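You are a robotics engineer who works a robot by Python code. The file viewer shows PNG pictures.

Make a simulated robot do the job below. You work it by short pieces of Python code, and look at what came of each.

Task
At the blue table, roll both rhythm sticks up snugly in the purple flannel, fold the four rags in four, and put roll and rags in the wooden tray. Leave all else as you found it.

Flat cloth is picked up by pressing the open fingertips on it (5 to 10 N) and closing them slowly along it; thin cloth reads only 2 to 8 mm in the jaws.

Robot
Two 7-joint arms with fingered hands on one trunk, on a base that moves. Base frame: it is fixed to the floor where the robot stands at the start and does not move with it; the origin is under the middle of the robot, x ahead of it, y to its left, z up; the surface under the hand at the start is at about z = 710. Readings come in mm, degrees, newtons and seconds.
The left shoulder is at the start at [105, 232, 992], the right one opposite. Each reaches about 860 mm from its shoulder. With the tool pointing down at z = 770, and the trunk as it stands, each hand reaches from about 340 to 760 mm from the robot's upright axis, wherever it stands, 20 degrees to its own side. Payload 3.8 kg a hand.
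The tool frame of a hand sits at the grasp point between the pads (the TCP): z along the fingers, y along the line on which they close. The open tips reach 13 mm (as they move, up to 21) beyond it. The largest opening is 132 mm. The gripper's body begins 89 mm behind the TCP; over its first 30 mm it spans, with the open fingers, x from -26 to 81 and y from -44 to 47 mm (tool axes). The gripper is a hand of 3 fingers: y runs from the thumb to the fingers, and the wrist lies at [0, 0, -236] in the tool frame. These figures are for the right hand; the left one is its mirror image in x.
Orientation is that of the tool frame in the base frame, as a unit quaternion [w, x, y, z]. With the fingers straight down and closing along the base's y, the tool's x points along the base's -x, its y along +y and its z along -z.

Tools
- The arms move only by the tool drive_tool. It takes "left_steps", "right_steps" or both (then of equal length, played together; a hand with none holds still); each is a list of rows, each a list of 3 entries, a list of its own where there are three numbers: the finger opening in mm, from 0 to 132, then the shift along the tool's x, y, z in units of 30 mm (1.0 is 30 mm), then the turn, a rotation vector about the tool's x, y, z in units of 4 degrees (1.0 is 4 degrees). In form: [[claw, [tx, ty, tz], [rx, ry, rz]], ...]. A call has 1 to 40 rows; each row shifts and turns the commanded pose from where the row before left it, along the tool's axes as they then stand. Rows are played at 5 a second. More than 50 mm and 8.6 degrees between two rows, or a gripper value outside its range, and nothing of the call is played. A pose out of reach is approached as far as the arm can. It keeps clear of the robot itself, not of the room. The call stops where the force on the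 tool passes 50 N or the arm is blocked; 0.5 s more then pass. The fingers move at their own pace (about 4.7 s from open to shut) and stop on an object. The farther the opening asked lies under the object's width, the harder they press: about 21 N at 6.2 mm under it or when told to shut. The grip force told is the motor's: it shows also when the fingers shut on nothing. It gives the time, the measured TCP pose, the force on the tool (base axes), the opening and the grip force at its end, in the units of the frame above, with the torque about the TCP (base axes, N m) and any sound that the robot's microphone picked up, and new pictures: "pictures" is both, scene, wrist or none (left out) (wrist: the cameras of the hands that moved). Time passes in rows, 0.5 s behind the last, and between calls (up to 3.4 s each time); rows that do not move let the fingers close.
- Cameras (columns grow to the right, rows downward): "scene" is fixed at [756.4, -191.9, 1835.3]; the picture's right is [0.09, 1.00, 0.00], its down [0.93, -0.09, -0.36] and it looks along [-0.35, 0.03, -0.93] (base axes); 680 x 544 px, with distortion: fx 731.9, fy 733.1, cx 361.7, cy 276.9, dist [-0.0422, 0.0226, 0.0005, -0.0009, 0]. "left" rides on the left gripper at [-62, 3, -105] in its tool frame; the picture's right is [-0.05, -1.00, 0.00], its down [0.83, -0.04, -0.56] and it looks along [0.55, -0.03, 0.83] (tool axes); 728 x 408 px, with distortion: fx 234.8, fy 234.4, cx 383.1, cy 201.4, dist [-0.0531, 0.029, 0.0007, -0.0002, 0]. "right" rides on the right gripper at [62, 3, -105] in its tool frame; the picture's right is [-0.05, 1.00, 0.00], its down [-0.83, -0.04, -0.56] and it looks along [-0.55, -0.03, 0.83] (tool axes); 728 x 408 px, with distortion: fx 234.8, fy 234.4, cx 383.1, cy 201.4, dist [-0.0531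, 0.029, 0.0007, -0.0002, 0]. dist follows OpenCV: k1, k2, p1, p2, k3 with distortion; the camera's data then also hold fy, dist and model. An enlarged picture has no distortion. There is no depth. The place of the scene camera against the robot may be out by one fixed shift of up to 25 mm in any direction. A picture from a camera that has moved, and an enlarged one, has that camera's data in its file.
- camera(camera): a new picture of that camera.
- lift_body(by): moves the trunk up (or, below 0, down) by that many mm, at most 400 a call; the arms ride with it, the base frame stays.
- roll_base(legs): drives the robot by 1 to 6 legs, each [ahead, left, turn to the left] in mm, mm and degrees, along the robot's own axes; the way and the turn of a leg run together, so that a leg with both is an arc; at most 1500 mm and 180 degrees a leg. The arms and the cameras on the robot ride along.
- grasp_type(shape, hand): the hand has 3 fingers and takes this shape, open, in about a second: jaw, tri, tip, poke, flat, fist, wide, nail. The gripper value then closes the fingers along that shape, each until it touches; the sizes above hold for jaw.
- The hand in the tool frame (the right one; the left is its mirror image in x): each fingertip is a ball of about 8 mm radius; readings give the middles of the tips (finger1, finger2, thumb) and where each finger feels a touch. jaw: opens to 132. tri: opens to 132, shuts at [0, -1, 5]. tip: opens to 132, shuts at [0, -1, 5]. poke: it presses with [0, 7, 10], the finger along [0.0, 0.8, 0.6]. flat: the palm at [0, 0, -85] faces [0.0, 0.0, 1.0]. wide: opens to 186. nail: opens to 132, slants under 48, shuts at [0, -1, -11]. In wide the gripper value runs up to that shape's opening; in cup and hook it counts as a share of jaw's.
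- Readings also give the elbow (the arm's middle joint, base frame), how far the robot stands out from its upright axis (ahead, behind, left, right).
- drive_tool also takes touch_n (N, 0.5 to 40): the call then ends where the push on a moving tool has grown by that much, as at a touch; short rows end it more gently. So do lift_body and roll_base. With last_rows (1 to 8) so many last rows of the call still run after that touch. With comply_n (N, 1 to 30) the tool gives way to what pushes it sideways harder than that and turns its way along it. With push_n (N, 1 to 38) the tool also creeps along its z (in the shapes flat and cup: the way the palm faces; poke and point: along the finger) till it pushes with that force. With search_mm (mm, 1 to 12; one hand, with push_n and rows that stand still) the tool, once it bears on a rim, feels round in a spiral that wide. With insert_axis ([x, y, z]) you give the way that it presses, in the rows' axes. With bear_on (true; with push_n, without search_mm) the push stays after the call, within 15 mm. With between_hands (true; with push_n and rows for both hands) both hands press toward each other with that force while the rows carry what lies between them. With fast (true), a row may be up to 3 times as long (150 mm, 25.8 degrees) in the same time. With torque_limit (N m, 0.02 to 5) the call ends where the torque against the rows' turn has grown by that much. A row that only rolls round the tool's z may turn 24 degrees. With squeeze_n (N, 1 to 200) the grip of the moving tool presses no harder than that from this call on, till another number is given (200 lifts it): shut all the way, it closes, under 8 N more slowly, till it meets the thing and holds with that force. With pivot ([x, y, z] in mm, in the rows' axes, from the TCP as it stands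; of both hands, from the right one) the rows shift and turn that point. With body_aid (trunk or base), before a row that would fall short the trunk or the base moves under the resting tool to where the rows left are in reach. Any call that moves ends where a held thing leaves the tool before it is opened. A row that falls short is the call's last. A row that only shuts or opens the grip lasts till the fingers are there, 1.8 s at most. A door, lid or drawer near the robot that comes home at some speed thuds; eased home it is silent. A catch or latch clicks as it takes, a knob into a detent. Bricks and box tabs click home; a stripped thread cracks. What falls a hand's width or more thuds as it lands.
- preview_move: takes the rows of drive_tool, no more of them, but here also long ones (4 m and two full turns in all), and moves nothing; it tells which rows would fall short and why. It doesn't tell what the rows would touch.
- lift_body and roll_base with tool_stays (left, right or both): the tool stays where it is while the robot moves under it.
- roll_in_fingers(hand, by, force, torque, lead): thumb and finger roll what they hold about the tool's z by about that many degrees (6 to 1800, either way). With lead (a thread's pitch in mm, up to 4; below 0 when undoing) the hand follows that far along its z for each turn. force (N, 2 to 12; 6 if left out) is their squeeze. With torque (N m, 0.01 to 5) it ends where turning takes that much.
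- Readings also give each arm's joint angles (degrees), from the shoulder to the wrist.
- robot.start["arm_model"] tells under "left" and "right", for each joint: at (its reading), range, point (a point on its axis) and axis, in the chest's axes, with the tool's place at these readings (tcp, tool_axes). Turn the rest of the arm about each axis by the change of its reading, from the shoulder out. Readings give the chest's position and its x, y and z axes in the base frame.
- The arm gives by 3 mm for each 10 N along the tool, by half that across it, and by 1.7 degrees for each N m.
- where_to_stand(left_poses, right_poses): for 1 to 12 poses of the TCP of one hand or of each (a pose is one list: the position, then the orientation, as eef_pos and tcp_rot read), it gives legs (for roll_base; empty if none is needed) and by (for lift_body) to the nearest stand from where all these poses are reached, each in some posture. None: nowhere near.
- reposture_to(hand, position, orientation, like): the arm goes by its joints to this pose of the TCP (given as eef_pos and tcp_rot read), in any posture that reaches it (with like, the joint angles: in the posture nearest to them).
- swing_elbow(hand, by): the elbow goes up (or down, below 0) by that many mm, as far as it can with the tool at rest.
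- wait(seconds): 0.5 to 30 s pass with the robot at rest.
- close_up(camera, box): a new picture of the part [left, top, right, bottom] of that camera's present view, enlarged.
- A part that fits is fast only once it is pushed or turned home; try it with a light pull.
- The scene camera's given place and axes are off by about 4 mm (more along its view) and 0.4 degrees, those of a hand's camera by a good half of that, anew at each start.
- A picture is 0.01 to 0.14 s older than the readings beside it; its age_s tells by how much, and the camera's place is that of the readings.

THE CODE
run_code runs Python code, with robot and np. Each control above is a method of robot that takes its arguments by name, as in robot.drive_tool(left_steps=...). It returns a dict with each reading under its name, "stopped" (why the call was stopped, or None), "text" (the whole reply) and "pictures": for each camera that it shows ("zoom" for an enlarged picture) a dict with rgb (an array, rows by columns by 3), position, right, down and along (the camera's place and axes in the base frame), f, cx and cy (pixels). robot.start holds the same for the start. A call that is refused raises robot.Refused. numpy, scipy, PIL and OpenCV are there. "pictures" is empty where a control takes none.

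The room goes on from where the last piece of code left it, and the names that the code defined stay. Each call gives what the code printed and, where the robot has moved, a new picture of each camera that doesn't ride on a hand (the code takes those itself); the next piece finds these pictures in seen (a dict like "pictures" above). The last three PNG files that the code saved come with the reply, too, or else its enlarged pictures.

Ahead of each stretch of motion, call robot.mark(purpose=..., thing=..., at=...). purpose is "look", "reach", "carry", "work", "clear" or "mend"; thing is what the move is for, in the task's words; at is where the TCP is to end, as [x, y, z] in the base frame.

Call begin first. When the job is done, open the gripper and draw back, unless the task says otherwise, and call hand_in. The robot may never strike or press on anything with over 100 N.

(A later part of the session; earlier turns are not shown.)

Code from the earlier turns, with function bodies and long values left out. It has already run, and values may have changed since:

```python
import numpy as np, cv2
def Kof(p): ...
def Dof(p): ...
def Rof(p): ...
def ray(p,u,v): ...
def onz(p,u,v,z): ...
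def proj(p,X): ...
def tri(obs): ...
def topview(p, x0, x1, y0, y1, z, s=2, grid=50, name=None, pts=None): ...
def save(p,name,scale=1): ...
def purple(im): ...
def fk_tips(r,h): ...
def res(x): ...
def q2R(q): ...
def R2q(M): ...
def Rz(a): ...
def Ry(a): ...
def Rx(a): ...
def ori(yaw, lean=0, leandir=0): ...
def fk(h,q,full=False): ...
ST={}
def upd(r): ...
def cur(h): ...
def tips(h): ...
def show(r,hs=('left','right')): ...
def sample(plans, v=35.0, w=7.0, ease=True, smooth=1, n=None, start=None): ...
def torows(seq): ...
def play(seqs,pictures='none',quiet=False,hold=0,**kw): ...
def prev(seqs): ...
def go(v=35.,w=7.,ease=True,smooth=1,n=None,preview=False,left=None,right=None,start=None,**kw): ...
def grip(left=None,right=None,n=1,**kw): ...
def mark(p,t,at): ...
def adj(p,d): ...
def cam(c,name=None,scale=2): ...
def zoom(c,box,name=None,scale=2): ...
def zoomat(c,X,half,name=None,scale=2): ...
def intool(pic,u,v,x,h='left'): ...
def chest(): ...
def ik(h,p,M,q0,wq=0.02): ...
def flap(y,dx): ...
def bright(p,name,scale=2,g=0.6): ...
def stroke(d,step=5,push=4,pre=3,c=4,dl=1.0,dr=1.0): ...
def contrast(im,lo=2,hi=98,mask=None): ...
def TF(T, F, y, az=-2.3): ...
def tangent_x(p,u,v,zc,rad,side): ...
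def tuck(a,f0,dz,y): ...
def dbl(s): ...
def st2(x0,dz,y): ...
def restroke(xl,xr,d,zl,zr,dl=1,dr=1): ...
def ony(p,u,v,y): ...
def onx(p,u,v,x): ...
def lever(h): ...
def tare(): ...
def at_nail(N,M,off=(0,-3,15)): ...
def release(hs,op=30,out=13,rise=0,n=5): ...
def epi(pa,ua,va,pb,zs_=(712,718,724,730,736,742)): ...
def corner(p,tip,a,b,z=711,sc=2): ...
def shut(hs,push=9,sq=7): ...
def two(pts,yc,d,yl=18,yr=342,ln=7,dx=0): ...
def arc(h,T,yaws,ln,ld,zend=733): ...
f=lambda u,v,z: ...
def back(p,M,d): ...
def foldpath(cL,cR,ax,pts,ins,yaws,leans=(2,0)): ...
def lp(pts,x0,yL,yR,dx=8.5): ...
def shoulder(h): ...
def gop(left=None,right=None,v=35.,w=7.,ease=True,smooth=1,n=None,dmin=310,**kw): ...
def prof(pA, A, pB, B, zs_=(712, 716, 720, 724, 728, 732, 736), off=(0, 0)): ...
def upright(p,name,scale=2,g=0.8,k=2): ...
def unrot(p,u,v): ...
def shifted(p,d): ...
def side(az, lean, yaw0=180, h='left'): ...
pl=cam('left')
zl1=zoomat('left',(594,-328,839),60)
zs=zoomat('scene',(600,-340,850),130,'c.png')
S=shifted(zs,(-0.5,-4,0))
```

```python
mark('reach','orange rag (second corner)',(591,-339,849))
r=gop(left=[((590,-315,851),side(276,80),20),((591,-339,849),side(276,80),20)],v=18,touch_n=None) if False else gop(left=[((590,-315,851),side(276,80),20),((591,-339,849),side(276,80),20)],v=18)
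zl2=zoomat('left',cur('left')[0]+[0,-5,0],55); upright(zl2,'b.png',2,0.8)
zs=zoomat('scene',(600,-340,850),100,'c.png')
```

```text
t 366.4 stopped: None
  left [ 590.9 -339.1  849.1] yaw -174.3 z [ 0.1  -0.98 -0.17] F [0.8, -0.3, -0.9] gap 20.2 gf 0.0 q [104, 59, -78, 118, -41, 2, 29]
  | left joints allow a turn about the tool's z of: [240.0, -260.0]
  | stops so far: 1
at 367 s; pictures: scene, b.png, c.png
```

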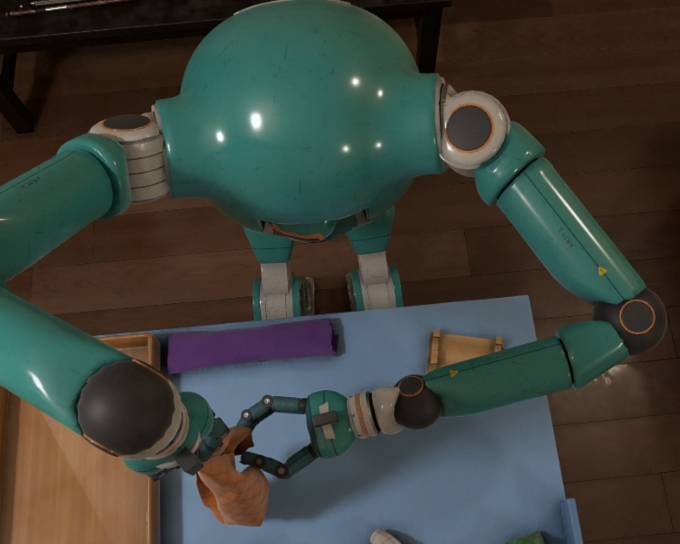

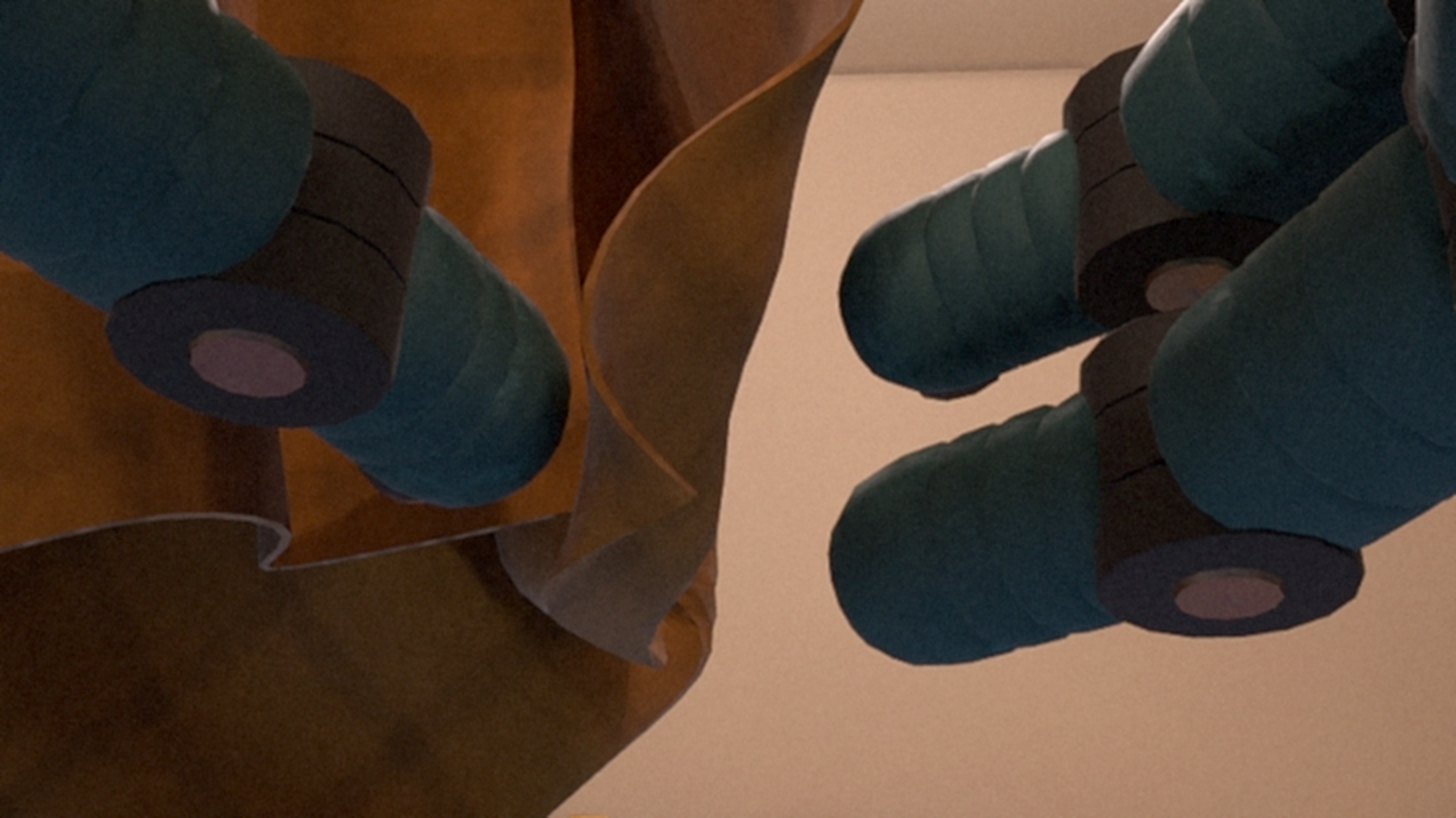

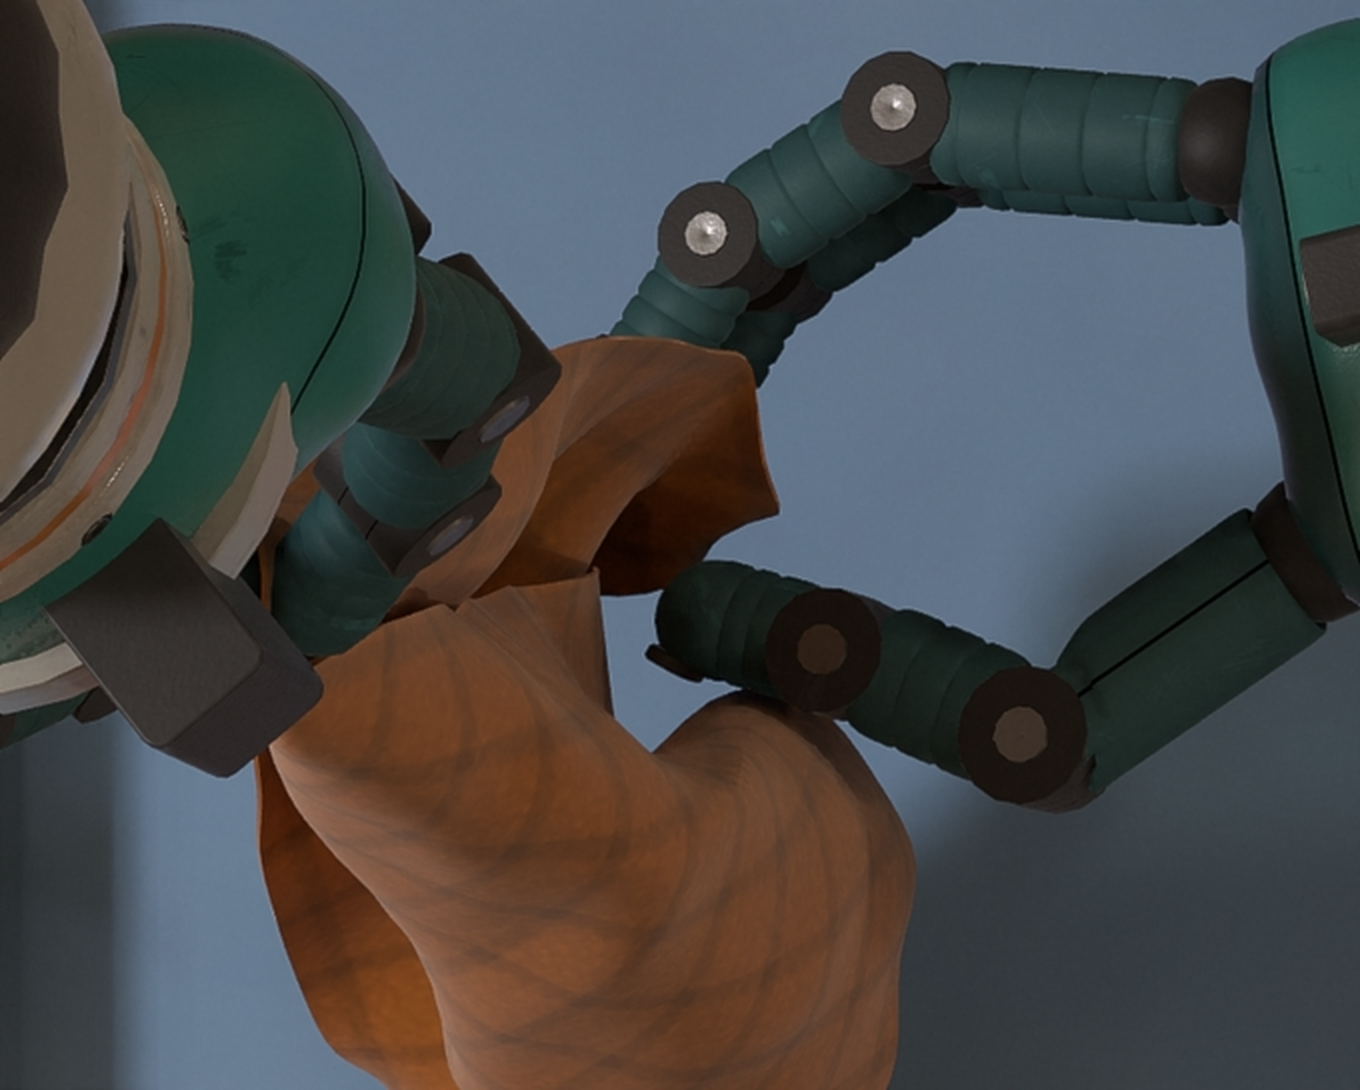

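```python
for a,b in [((797,425),(695,493)),((663,497),(548,592)),((722,527),(652,664)),((725,300),(588,320)),((590,425),(498,540)),((703,400),(573,513))]:
    X,e=tri([(zl1,*unrot(zl1,*a)),(zl2,*unrot(zl2,*b))]); print(a,X.round(1),e)
print(tips('left').round(1))
```

```text
(797, 425) [ 588.8 -324.8  836.2] [1.5, 1.5]
(663, 497) [ 599.4 -329.5  830.7] [0.8, 0.8]
(722, 527) [ 598.2 -364.8  832.9] [0.1, 0.1]
(725, 300) [ 593.9 -313.5  843.3] [1.8, 1.8]
(590, 425) [ 611.1 -357.9  841.5] [0.1, 0.1]
(703, 400) [ 599.3 -340.9  840.1] [2.2, 2.2]
[[ 573.9 -343.7  836.1]
 [ 574.  -348.1  860.3]
 [ 609.9 -341.6  848.2]]
at 367 s; pictures: none, as the robot has not moved
```

```python
r=grip(left=0,n=1,squeeze_n=7)
zl2=zoomat('left',cur('left')[0]+[0,-5,0],55); upright(zl2,'b.png',2,0.8)
zs=zoomat('scene',(600,-340,850),100,'c.png')
pr=cam('right','a.png')
```

```text
t 368.5 stopped: None
  left [ 590.8 -339.2  849.1] yaw -174.3 z [ 0.1  -0.98 -0.17] F [0.7, -0.3, -0.8] gap 0.0 gf 7.5 q [104, 59, -78, 118, -41, 2, 29]
  | left_mean force: [0.71, -0.34, -0.82]
  | right_mean force: [-0.09, -0.42, 0.07]
  | left joints allow a turn about the tool's z of: [240.0, -260.0]
  | stops so far: 1
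at 369 s; pictures: scene, b.png, c.png, a.png
```

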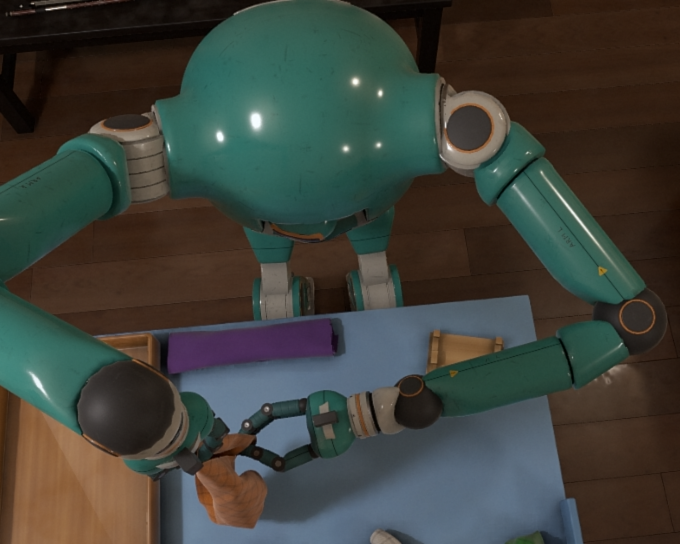

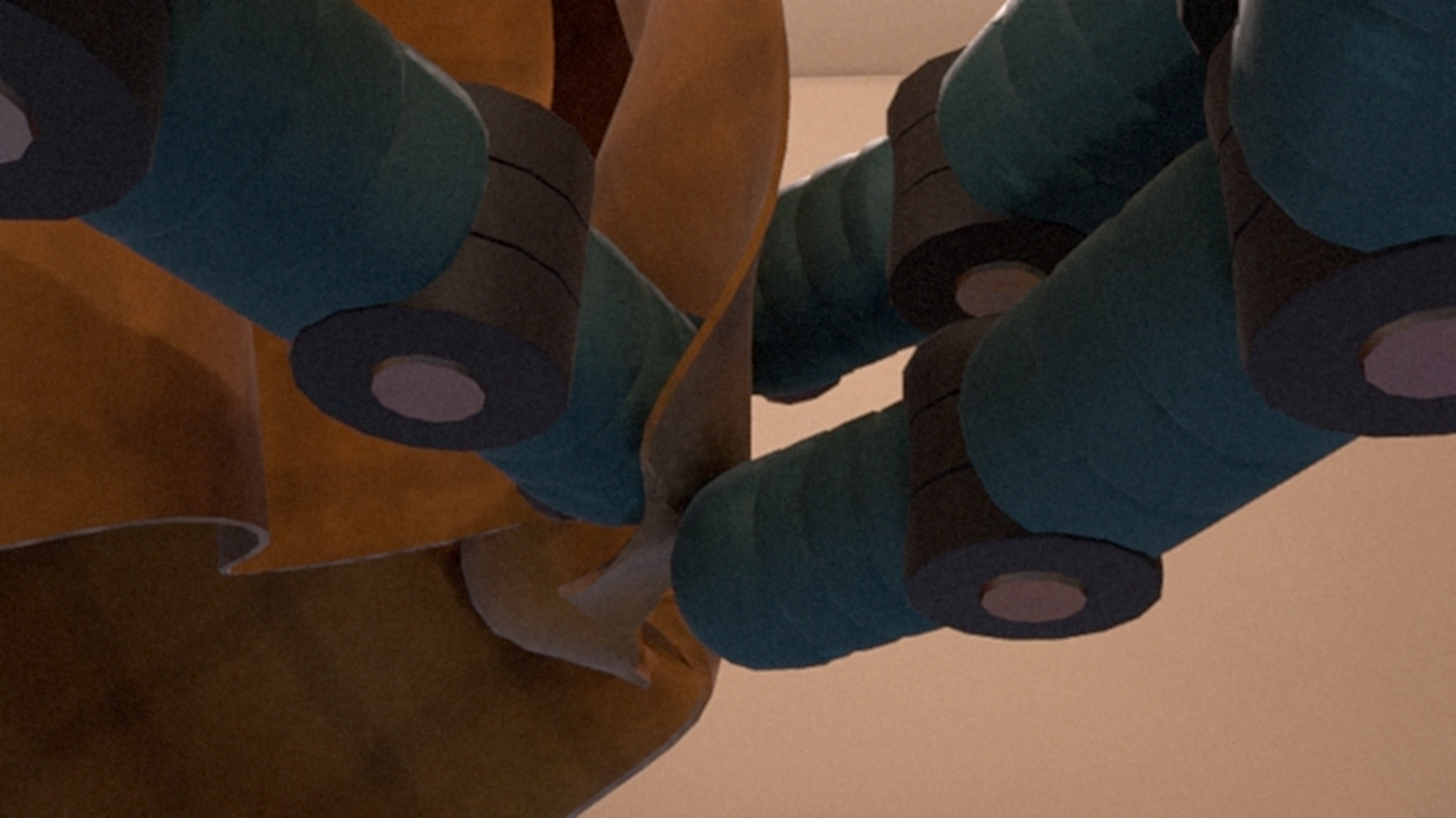

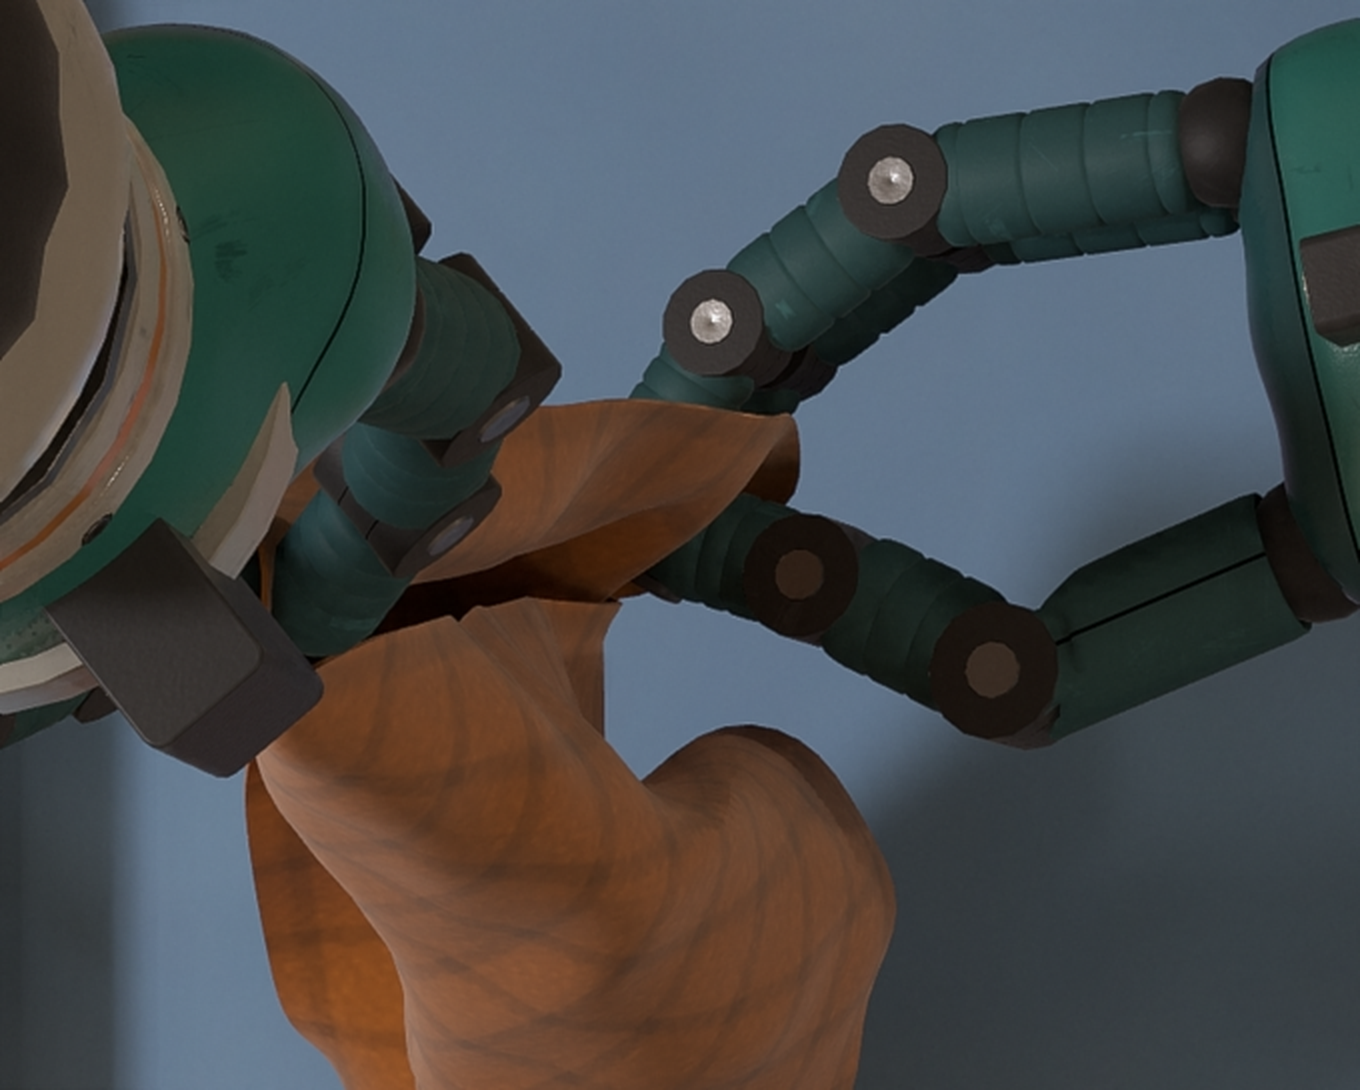

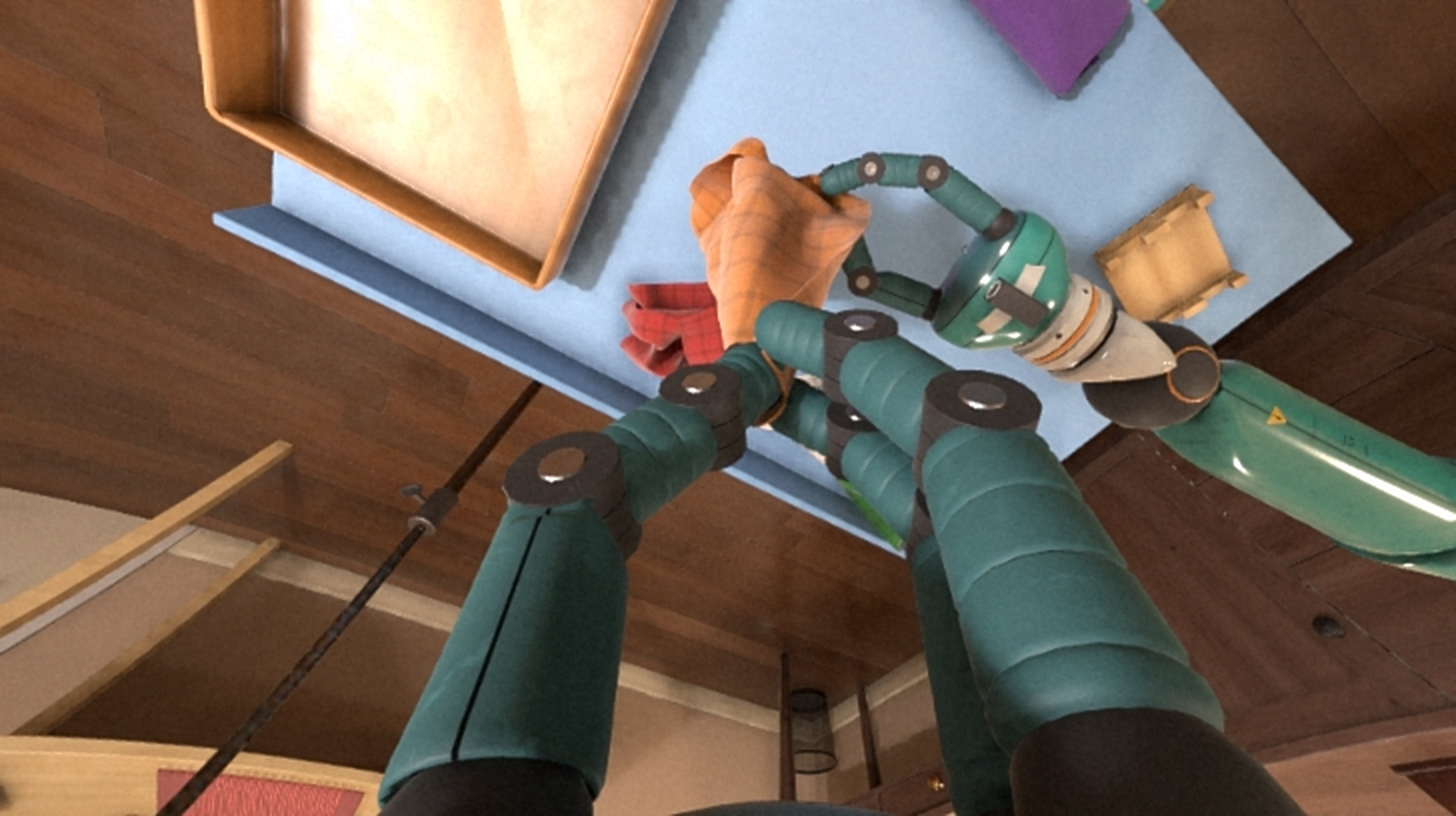

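```python
def sp(frac,mid,az,d=203):
    pass
Lw=[((575,-318,868),side(290,72),0),((535,-262,925),side(318,48),0),((500,-210,980),side(336,26),0),((489,-180,1000),side(342,16),0)]
Rw=[((640,-358,1056),ori(124,2,150),0),((668,-305,1040),ori(118,8,160),0),((688,-225,1015),ori(110,13,175),0),((695,-185,1000),ori(105,15,180),0)]
for a,b in zip(Lw,Rw): print(np.linalg.norm(np.array(a[0])-np.array(b[0])).round())
r=go(left=Lw,right=Rw,v=32,preview=True)
def ori2(yaw,lx,ly):
    # lean lx toward +x, ly toward +y (tips)
    z=np.array([np.tan(np.radians(lx)),np.tan(np.radians(ly)),-1.]); ln=np.degrees(np.arctan(np.hypot(z[0],z[1]))); return ori(yaw,ln,np.degrees(np.arctan2(z[1],z[0])))
L2=Lw+[((489,-380,815),ori2(252,12,10),0),((489,-350,820),ori2(252,12,0),0),((489,-245,722),ori2(252,12,-35),0)]
R2=Rw+[((700,-385,815),ori2(105,-12,10),0),((700,-355,820),ori2(105,-12,0),0),((700,-250,722),ori2(105,-12,-35),0)]
r=go(left=L2,right=R2,v=45,w=8,preview=True)
print(r.keys())
```

```text
203.0
181.0
192.0
206.0
preview: right hand would fall short: row 14, 15 (row 14: joint 6 at its end (1 is at the shoulder); short by 16.0 mm and 2.0 degrees; no clear posture reaches the last pose from here; it does with the base 100.0 mm ahead and 0.0 to the left; it does with the tool turned by [25.0, -15.0, -7.0] degrees about the base axes; with body_aid the robot looks for a place from which the rows are in reach)
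left fingertips at the last pose, as now bent (base frame): [[478.0, -183.0, 990.0], [500.0, -189.0, 996.0], [492.0, -174.0, 995.0]]
right fingertips at the last pose, as now bent (base frame): [[681.0, -184.0, 997.0], [704.0, -177.0, 992.0], [695.0, -190.0, 995.0]]
preview: right hand would fall short: row 12 (row 12: joint 6 at its end (1 is at the shoulder); short by 7.0 mm and 1.0 degrees; another posture of the arm reaches the last pose; with body_aid the robot looks for a place from which the rows are in reach)
left fingertips at the last pose, as now bent (base frame): [[477.0, -252.0, 715.0], [500.0, -256.0, 723.0], [492.0, -243.0, 714.0]]
right fingertips at the last pose, as now bent (base frame): [[687.0, -252.0, 718.0], [709.0, -247.0, 711.0], [701.0, -256.0, 721.0]]
dict_keys(['stopped', 'text', 'right hand would fall short', 'left fingertips at the last pose, as now bent (base frame)', 'right fingertips at the last pose, as now bent (base frame)', 'pictures'])
at 369 s; pictures: scene
```

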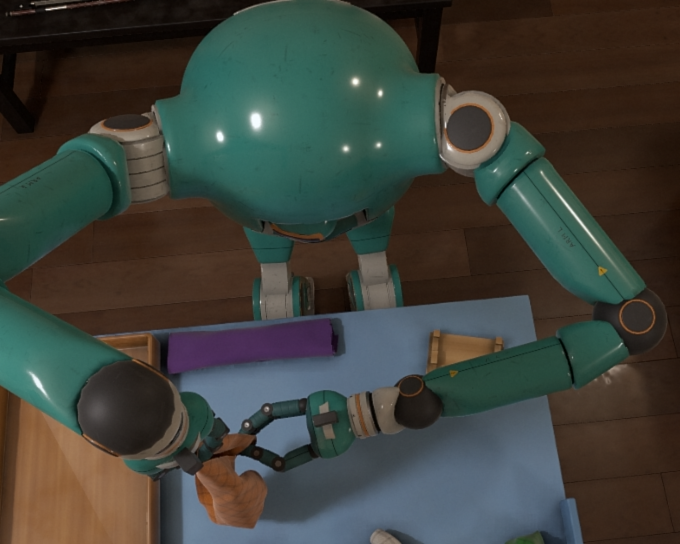

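```python
Lw=[((575,-320,866),side(290,72),0),((532,-280,915),side(318,48),0),((498,-240,960),side(336,26),0),((487,-215,980),side(342,16),0)]
Rw=[((638,-360,1056),ori(124,1,150),0),((662,-325,1040),ori(120,2,160),0),((686,-255,1003),ori(112,3,175),0),((693,-220,980),ori(108,3,180),0)]
for a,b in zip(Lw,Rw): print(np.linalg.norm(np.array(a[0])-np.array(b[0])).round())
r=go(left=Lw,right=Rw,v=32,preview=True)
L2=Lw+[((487,-390,815),ori2(252,12,10),0),((487,-360,820),ori2(252,12,0),0),((487,-255,722),ori2(252,12,-35),0)]
R2=Rw+[((698,-395,815),ori2(105,-6,10),0),((698,-365,820),ori2(105,-6,0),0),((698,-260,722),ori2(105,-6,-35),0)]
r=go(left=L2,right=R2,v=45,w=8,preview=True)
```

```text
204.0
186.0
193.0
206.0
preview: every row is in reach
left fingertips at the last pose, as now bent (base frame): [[476.0, -218.0, 970.0], [498.0, -224.0, 977.0], [490.0, -209.0, 975.0]]
right fingertips at the last pose, as now bent (base frame): [[680.0, -220.0, 974.0], [703.0, -212.0, 974.0], [695.0, -225.0, 975.0]]
preview: every row is in reach
left fingertips at the last pose, as now bent (base frame): [[475.0, -262.0, 715.0], [497.0, -266.0, 723.0], [490.0, -253.0, 714.0]]
right fingertips at the last pose, as now bent (base frame): [[685.0, -262.0, 717.0], [708.0, -256.0, 712.0], [700.0, -266.0, 721.0]]
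at 369 s; pictures: scene
```

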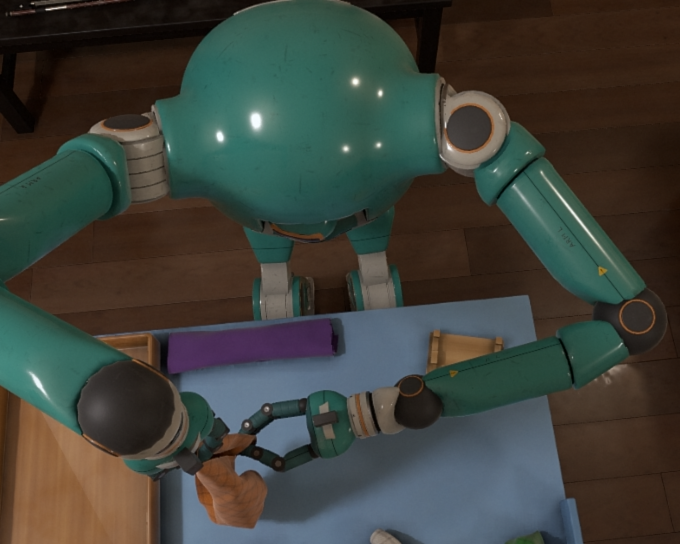

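```python
Rw[-1]=((698,-222,980),ori(108,3,180),0)
mark('work','orange rag (spread it by two corners)',(487,-215,980))
r=gop(left=Lw,right=Rw,v=28,w=6)
pl=cam('left','a.png'); pr=cam('right','b.png'); zs=zoomat('scene',(590,-220,880),200,'c.png')
```

```text
NOT PLAYED: wrist near shoulder left [411. 396. 370. 345. 325. 309. 298. 290. 288. 289. 296. 306. 319. 334.
 349. 364. 380. 387.]
Traceback (most recent call last):
  File "code176", line 4, in <module>
    r=gop(left=Lw,right=Rw,v=28,w=6)
  File "code136", line 9, in gop
    if d[1:].min()<min(dmin,d[0]-0.5): print('NOT PLAYED: wrist near shoulder',h,d.round()); raise SystemExit
                                                                                             ^^^^^^^^^^^^^^^^
SystemExit
at 369 s; pictures: none, as the robot has not moved
```

```python
Lw=[((585,-338,866),side(284,70),0),((548,-318,915),side(305,44),0),((508,-272,960),side(330,22),0),((487,-225,980),side(342,13),0)]
Rw=[((642,-372,1056),ori(124,1,150),0),((675,-352,1042),ori(120,2,160),0),((694,-288,1005),ori(112,3,175),0),((698,-232,980),ori(108,3,180),0)]
for a,b in zip(Lw,Rw): print(np.linalg.norm(np.array(a[0])-np.array(b[0])).round())
mark('work','orange rag (spread it by two corners)',(487,-225,980))
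r=gop(left=Lw,right=Rw,v=28,w=6)
pl=cam('left','a.png'); pr=cam('right','b.png'); zs=zoomat('scene',(590,-220,880),200,'c.png')
```

```text
201.0
183.0
192.0
211.0
t 373.1 stopped: None
  left [ 487.5 -224.9  980.5] yaw -107.7 z [ 0.21 -0.07 -0.97] F [2.7, -0.6, -0.8] gap 0.0 gf 7.4 q [159, 53, -78, 118, 118, -87, -7]
  right [ 697.4 -231.8  980.6] yaw 108.1 z [-0.05  0.   -1.  ] F [-2.9, -0.9, 0.5] gap 0.0 gf 6.7 q [153, 36, -96, 56, -56, 100, 124]
  | left joints allow a turn about the tool's z of: [170.0, -180.0]
  | right joints allow a turn about the tool's z of: [50.0, -300.0]
  | stops so far: 1
at 375 s; pictures: scene, a.png, b.png, c.png
```

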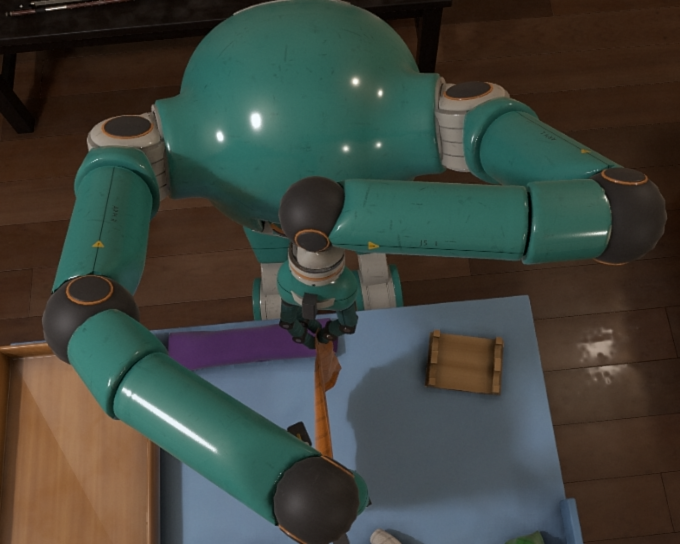

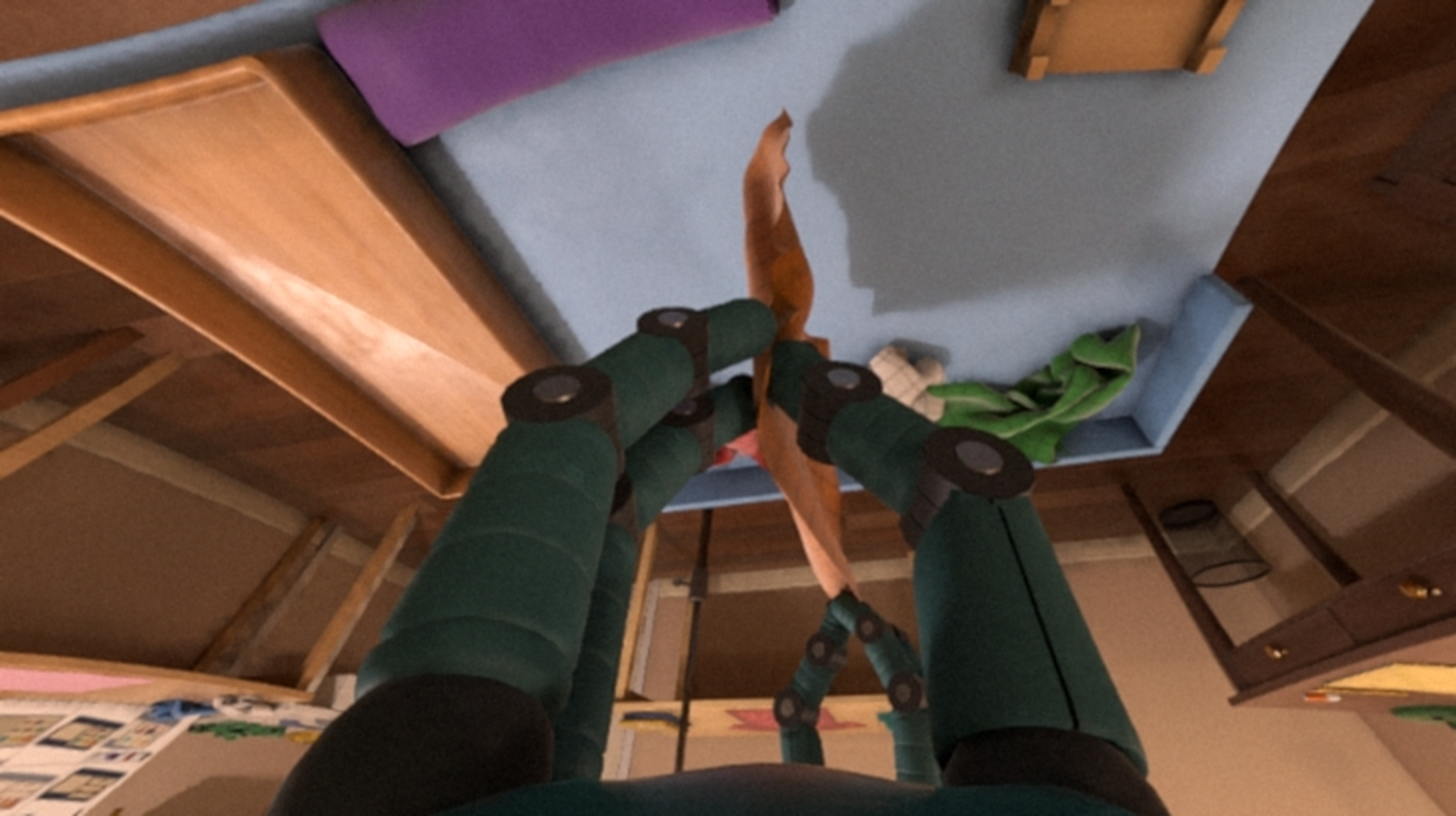

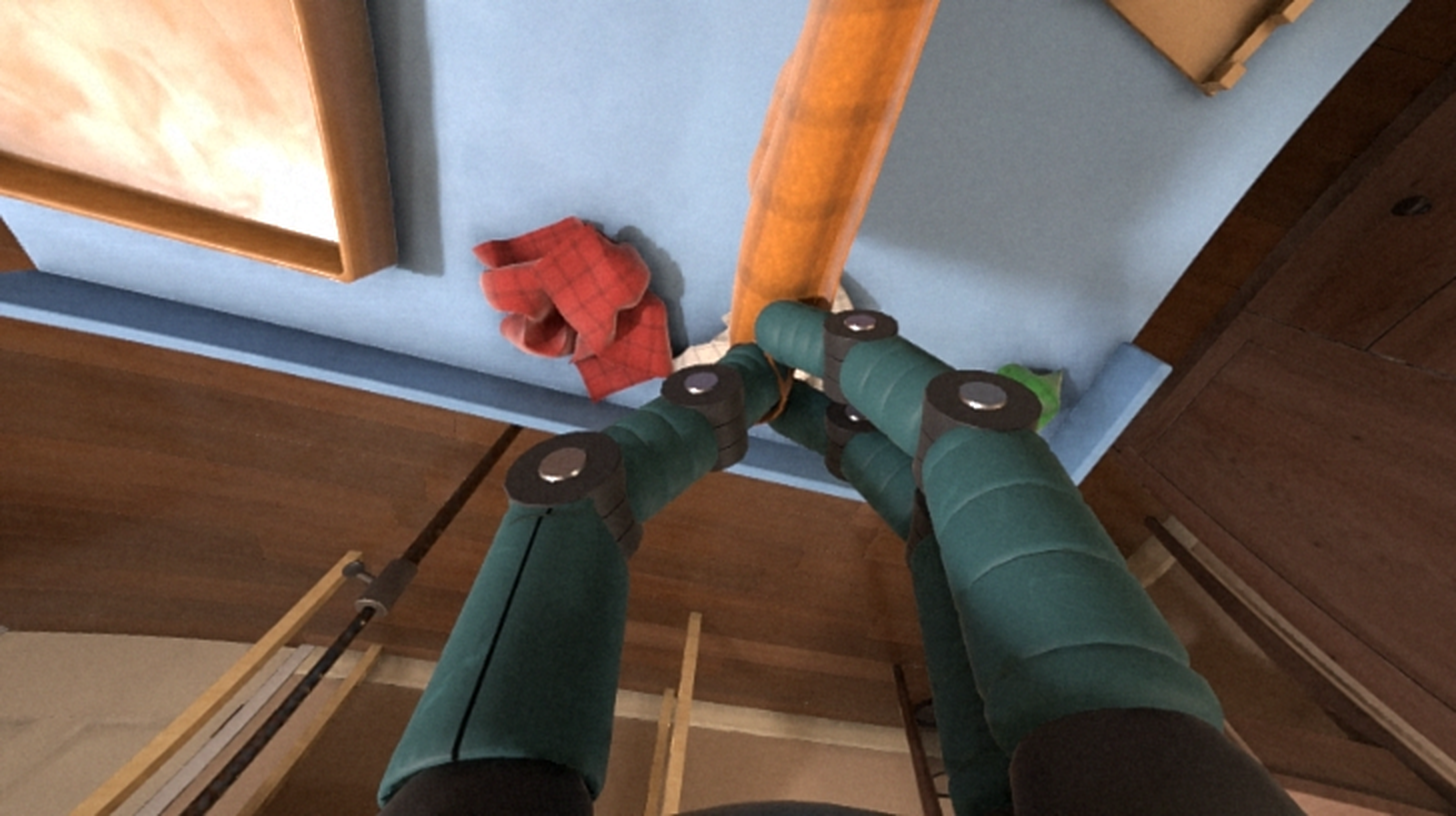

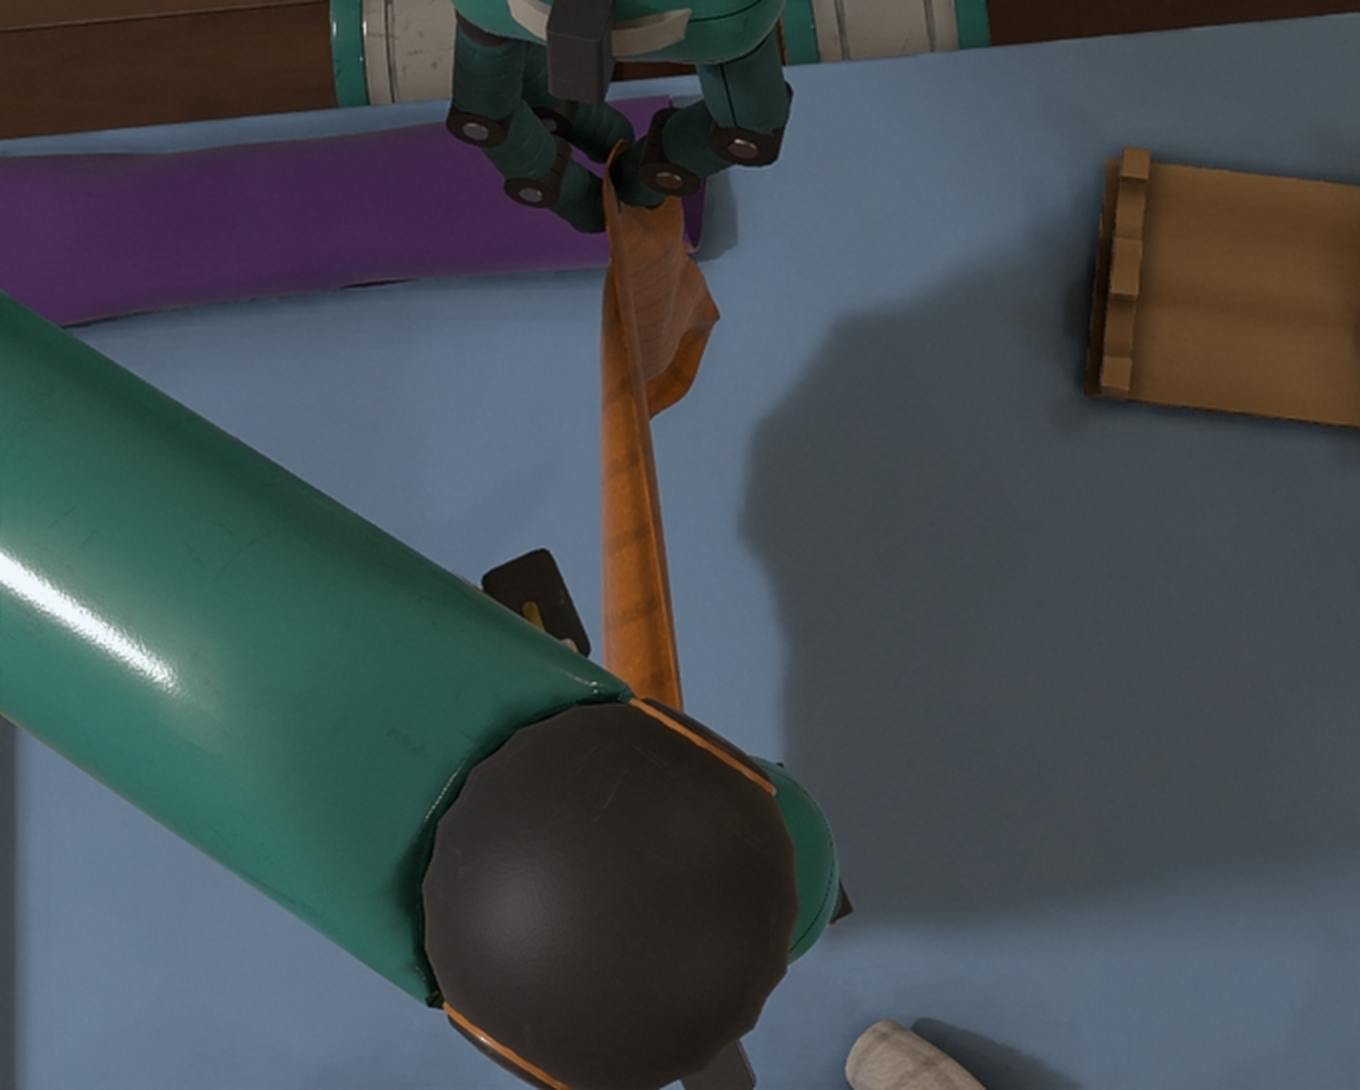

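```python
P_red1=pr; P_green1=pl
def xl(pts,xL=489,xR=695,dy=-7,yl=260,yr=102):
    return dict(left=[((xL,y,z),ori2(yl,12,ln),0,v) for y,z,ln,v in pts],right=[((xR,y+dy,z+1),ori2(yr,-5,ln),0,v) for y,z,ln,v in pts])
mark('work','orange rag (first fold)',(489,-395,818))
r=gop(**xl([(-240,945,3,22),(-275,915,6,20),(-330,868,8,20),(-395,818,8,20)]))
pl=cam('left','a.png'); pr=cam('right','b.png'); zs=zoomat('scene',(590,-300,740),200,'c.png')
```

```text
t 378.2 stopped: None
  left [ 488.2 -395.   816.8] yaw -99.2 z [ 0.2   0.14 -0.97] F [0.5, -0.4, -0.3] gap 0.0 gf 7.4 q [149, 10, -87, 88, 103, -88, 7]
  right [ 695.2 -403.   818.7] yaw 101.7 z [-0.09  0.13 -0.99] F [-1.0, -0.4, 0.2] gap 0.0 gf 6.8 q [137, 67, -100, 87, -62, 79, 122]
  | left joints allow a turn about the tool's z of: [180.0, -170.0]
  | right joints allow a turn about the tool's z of: [50.0, -300.0]
  | stops so far: 1
at 378 s; pictures: scene, a.png, b.png, c.png
```

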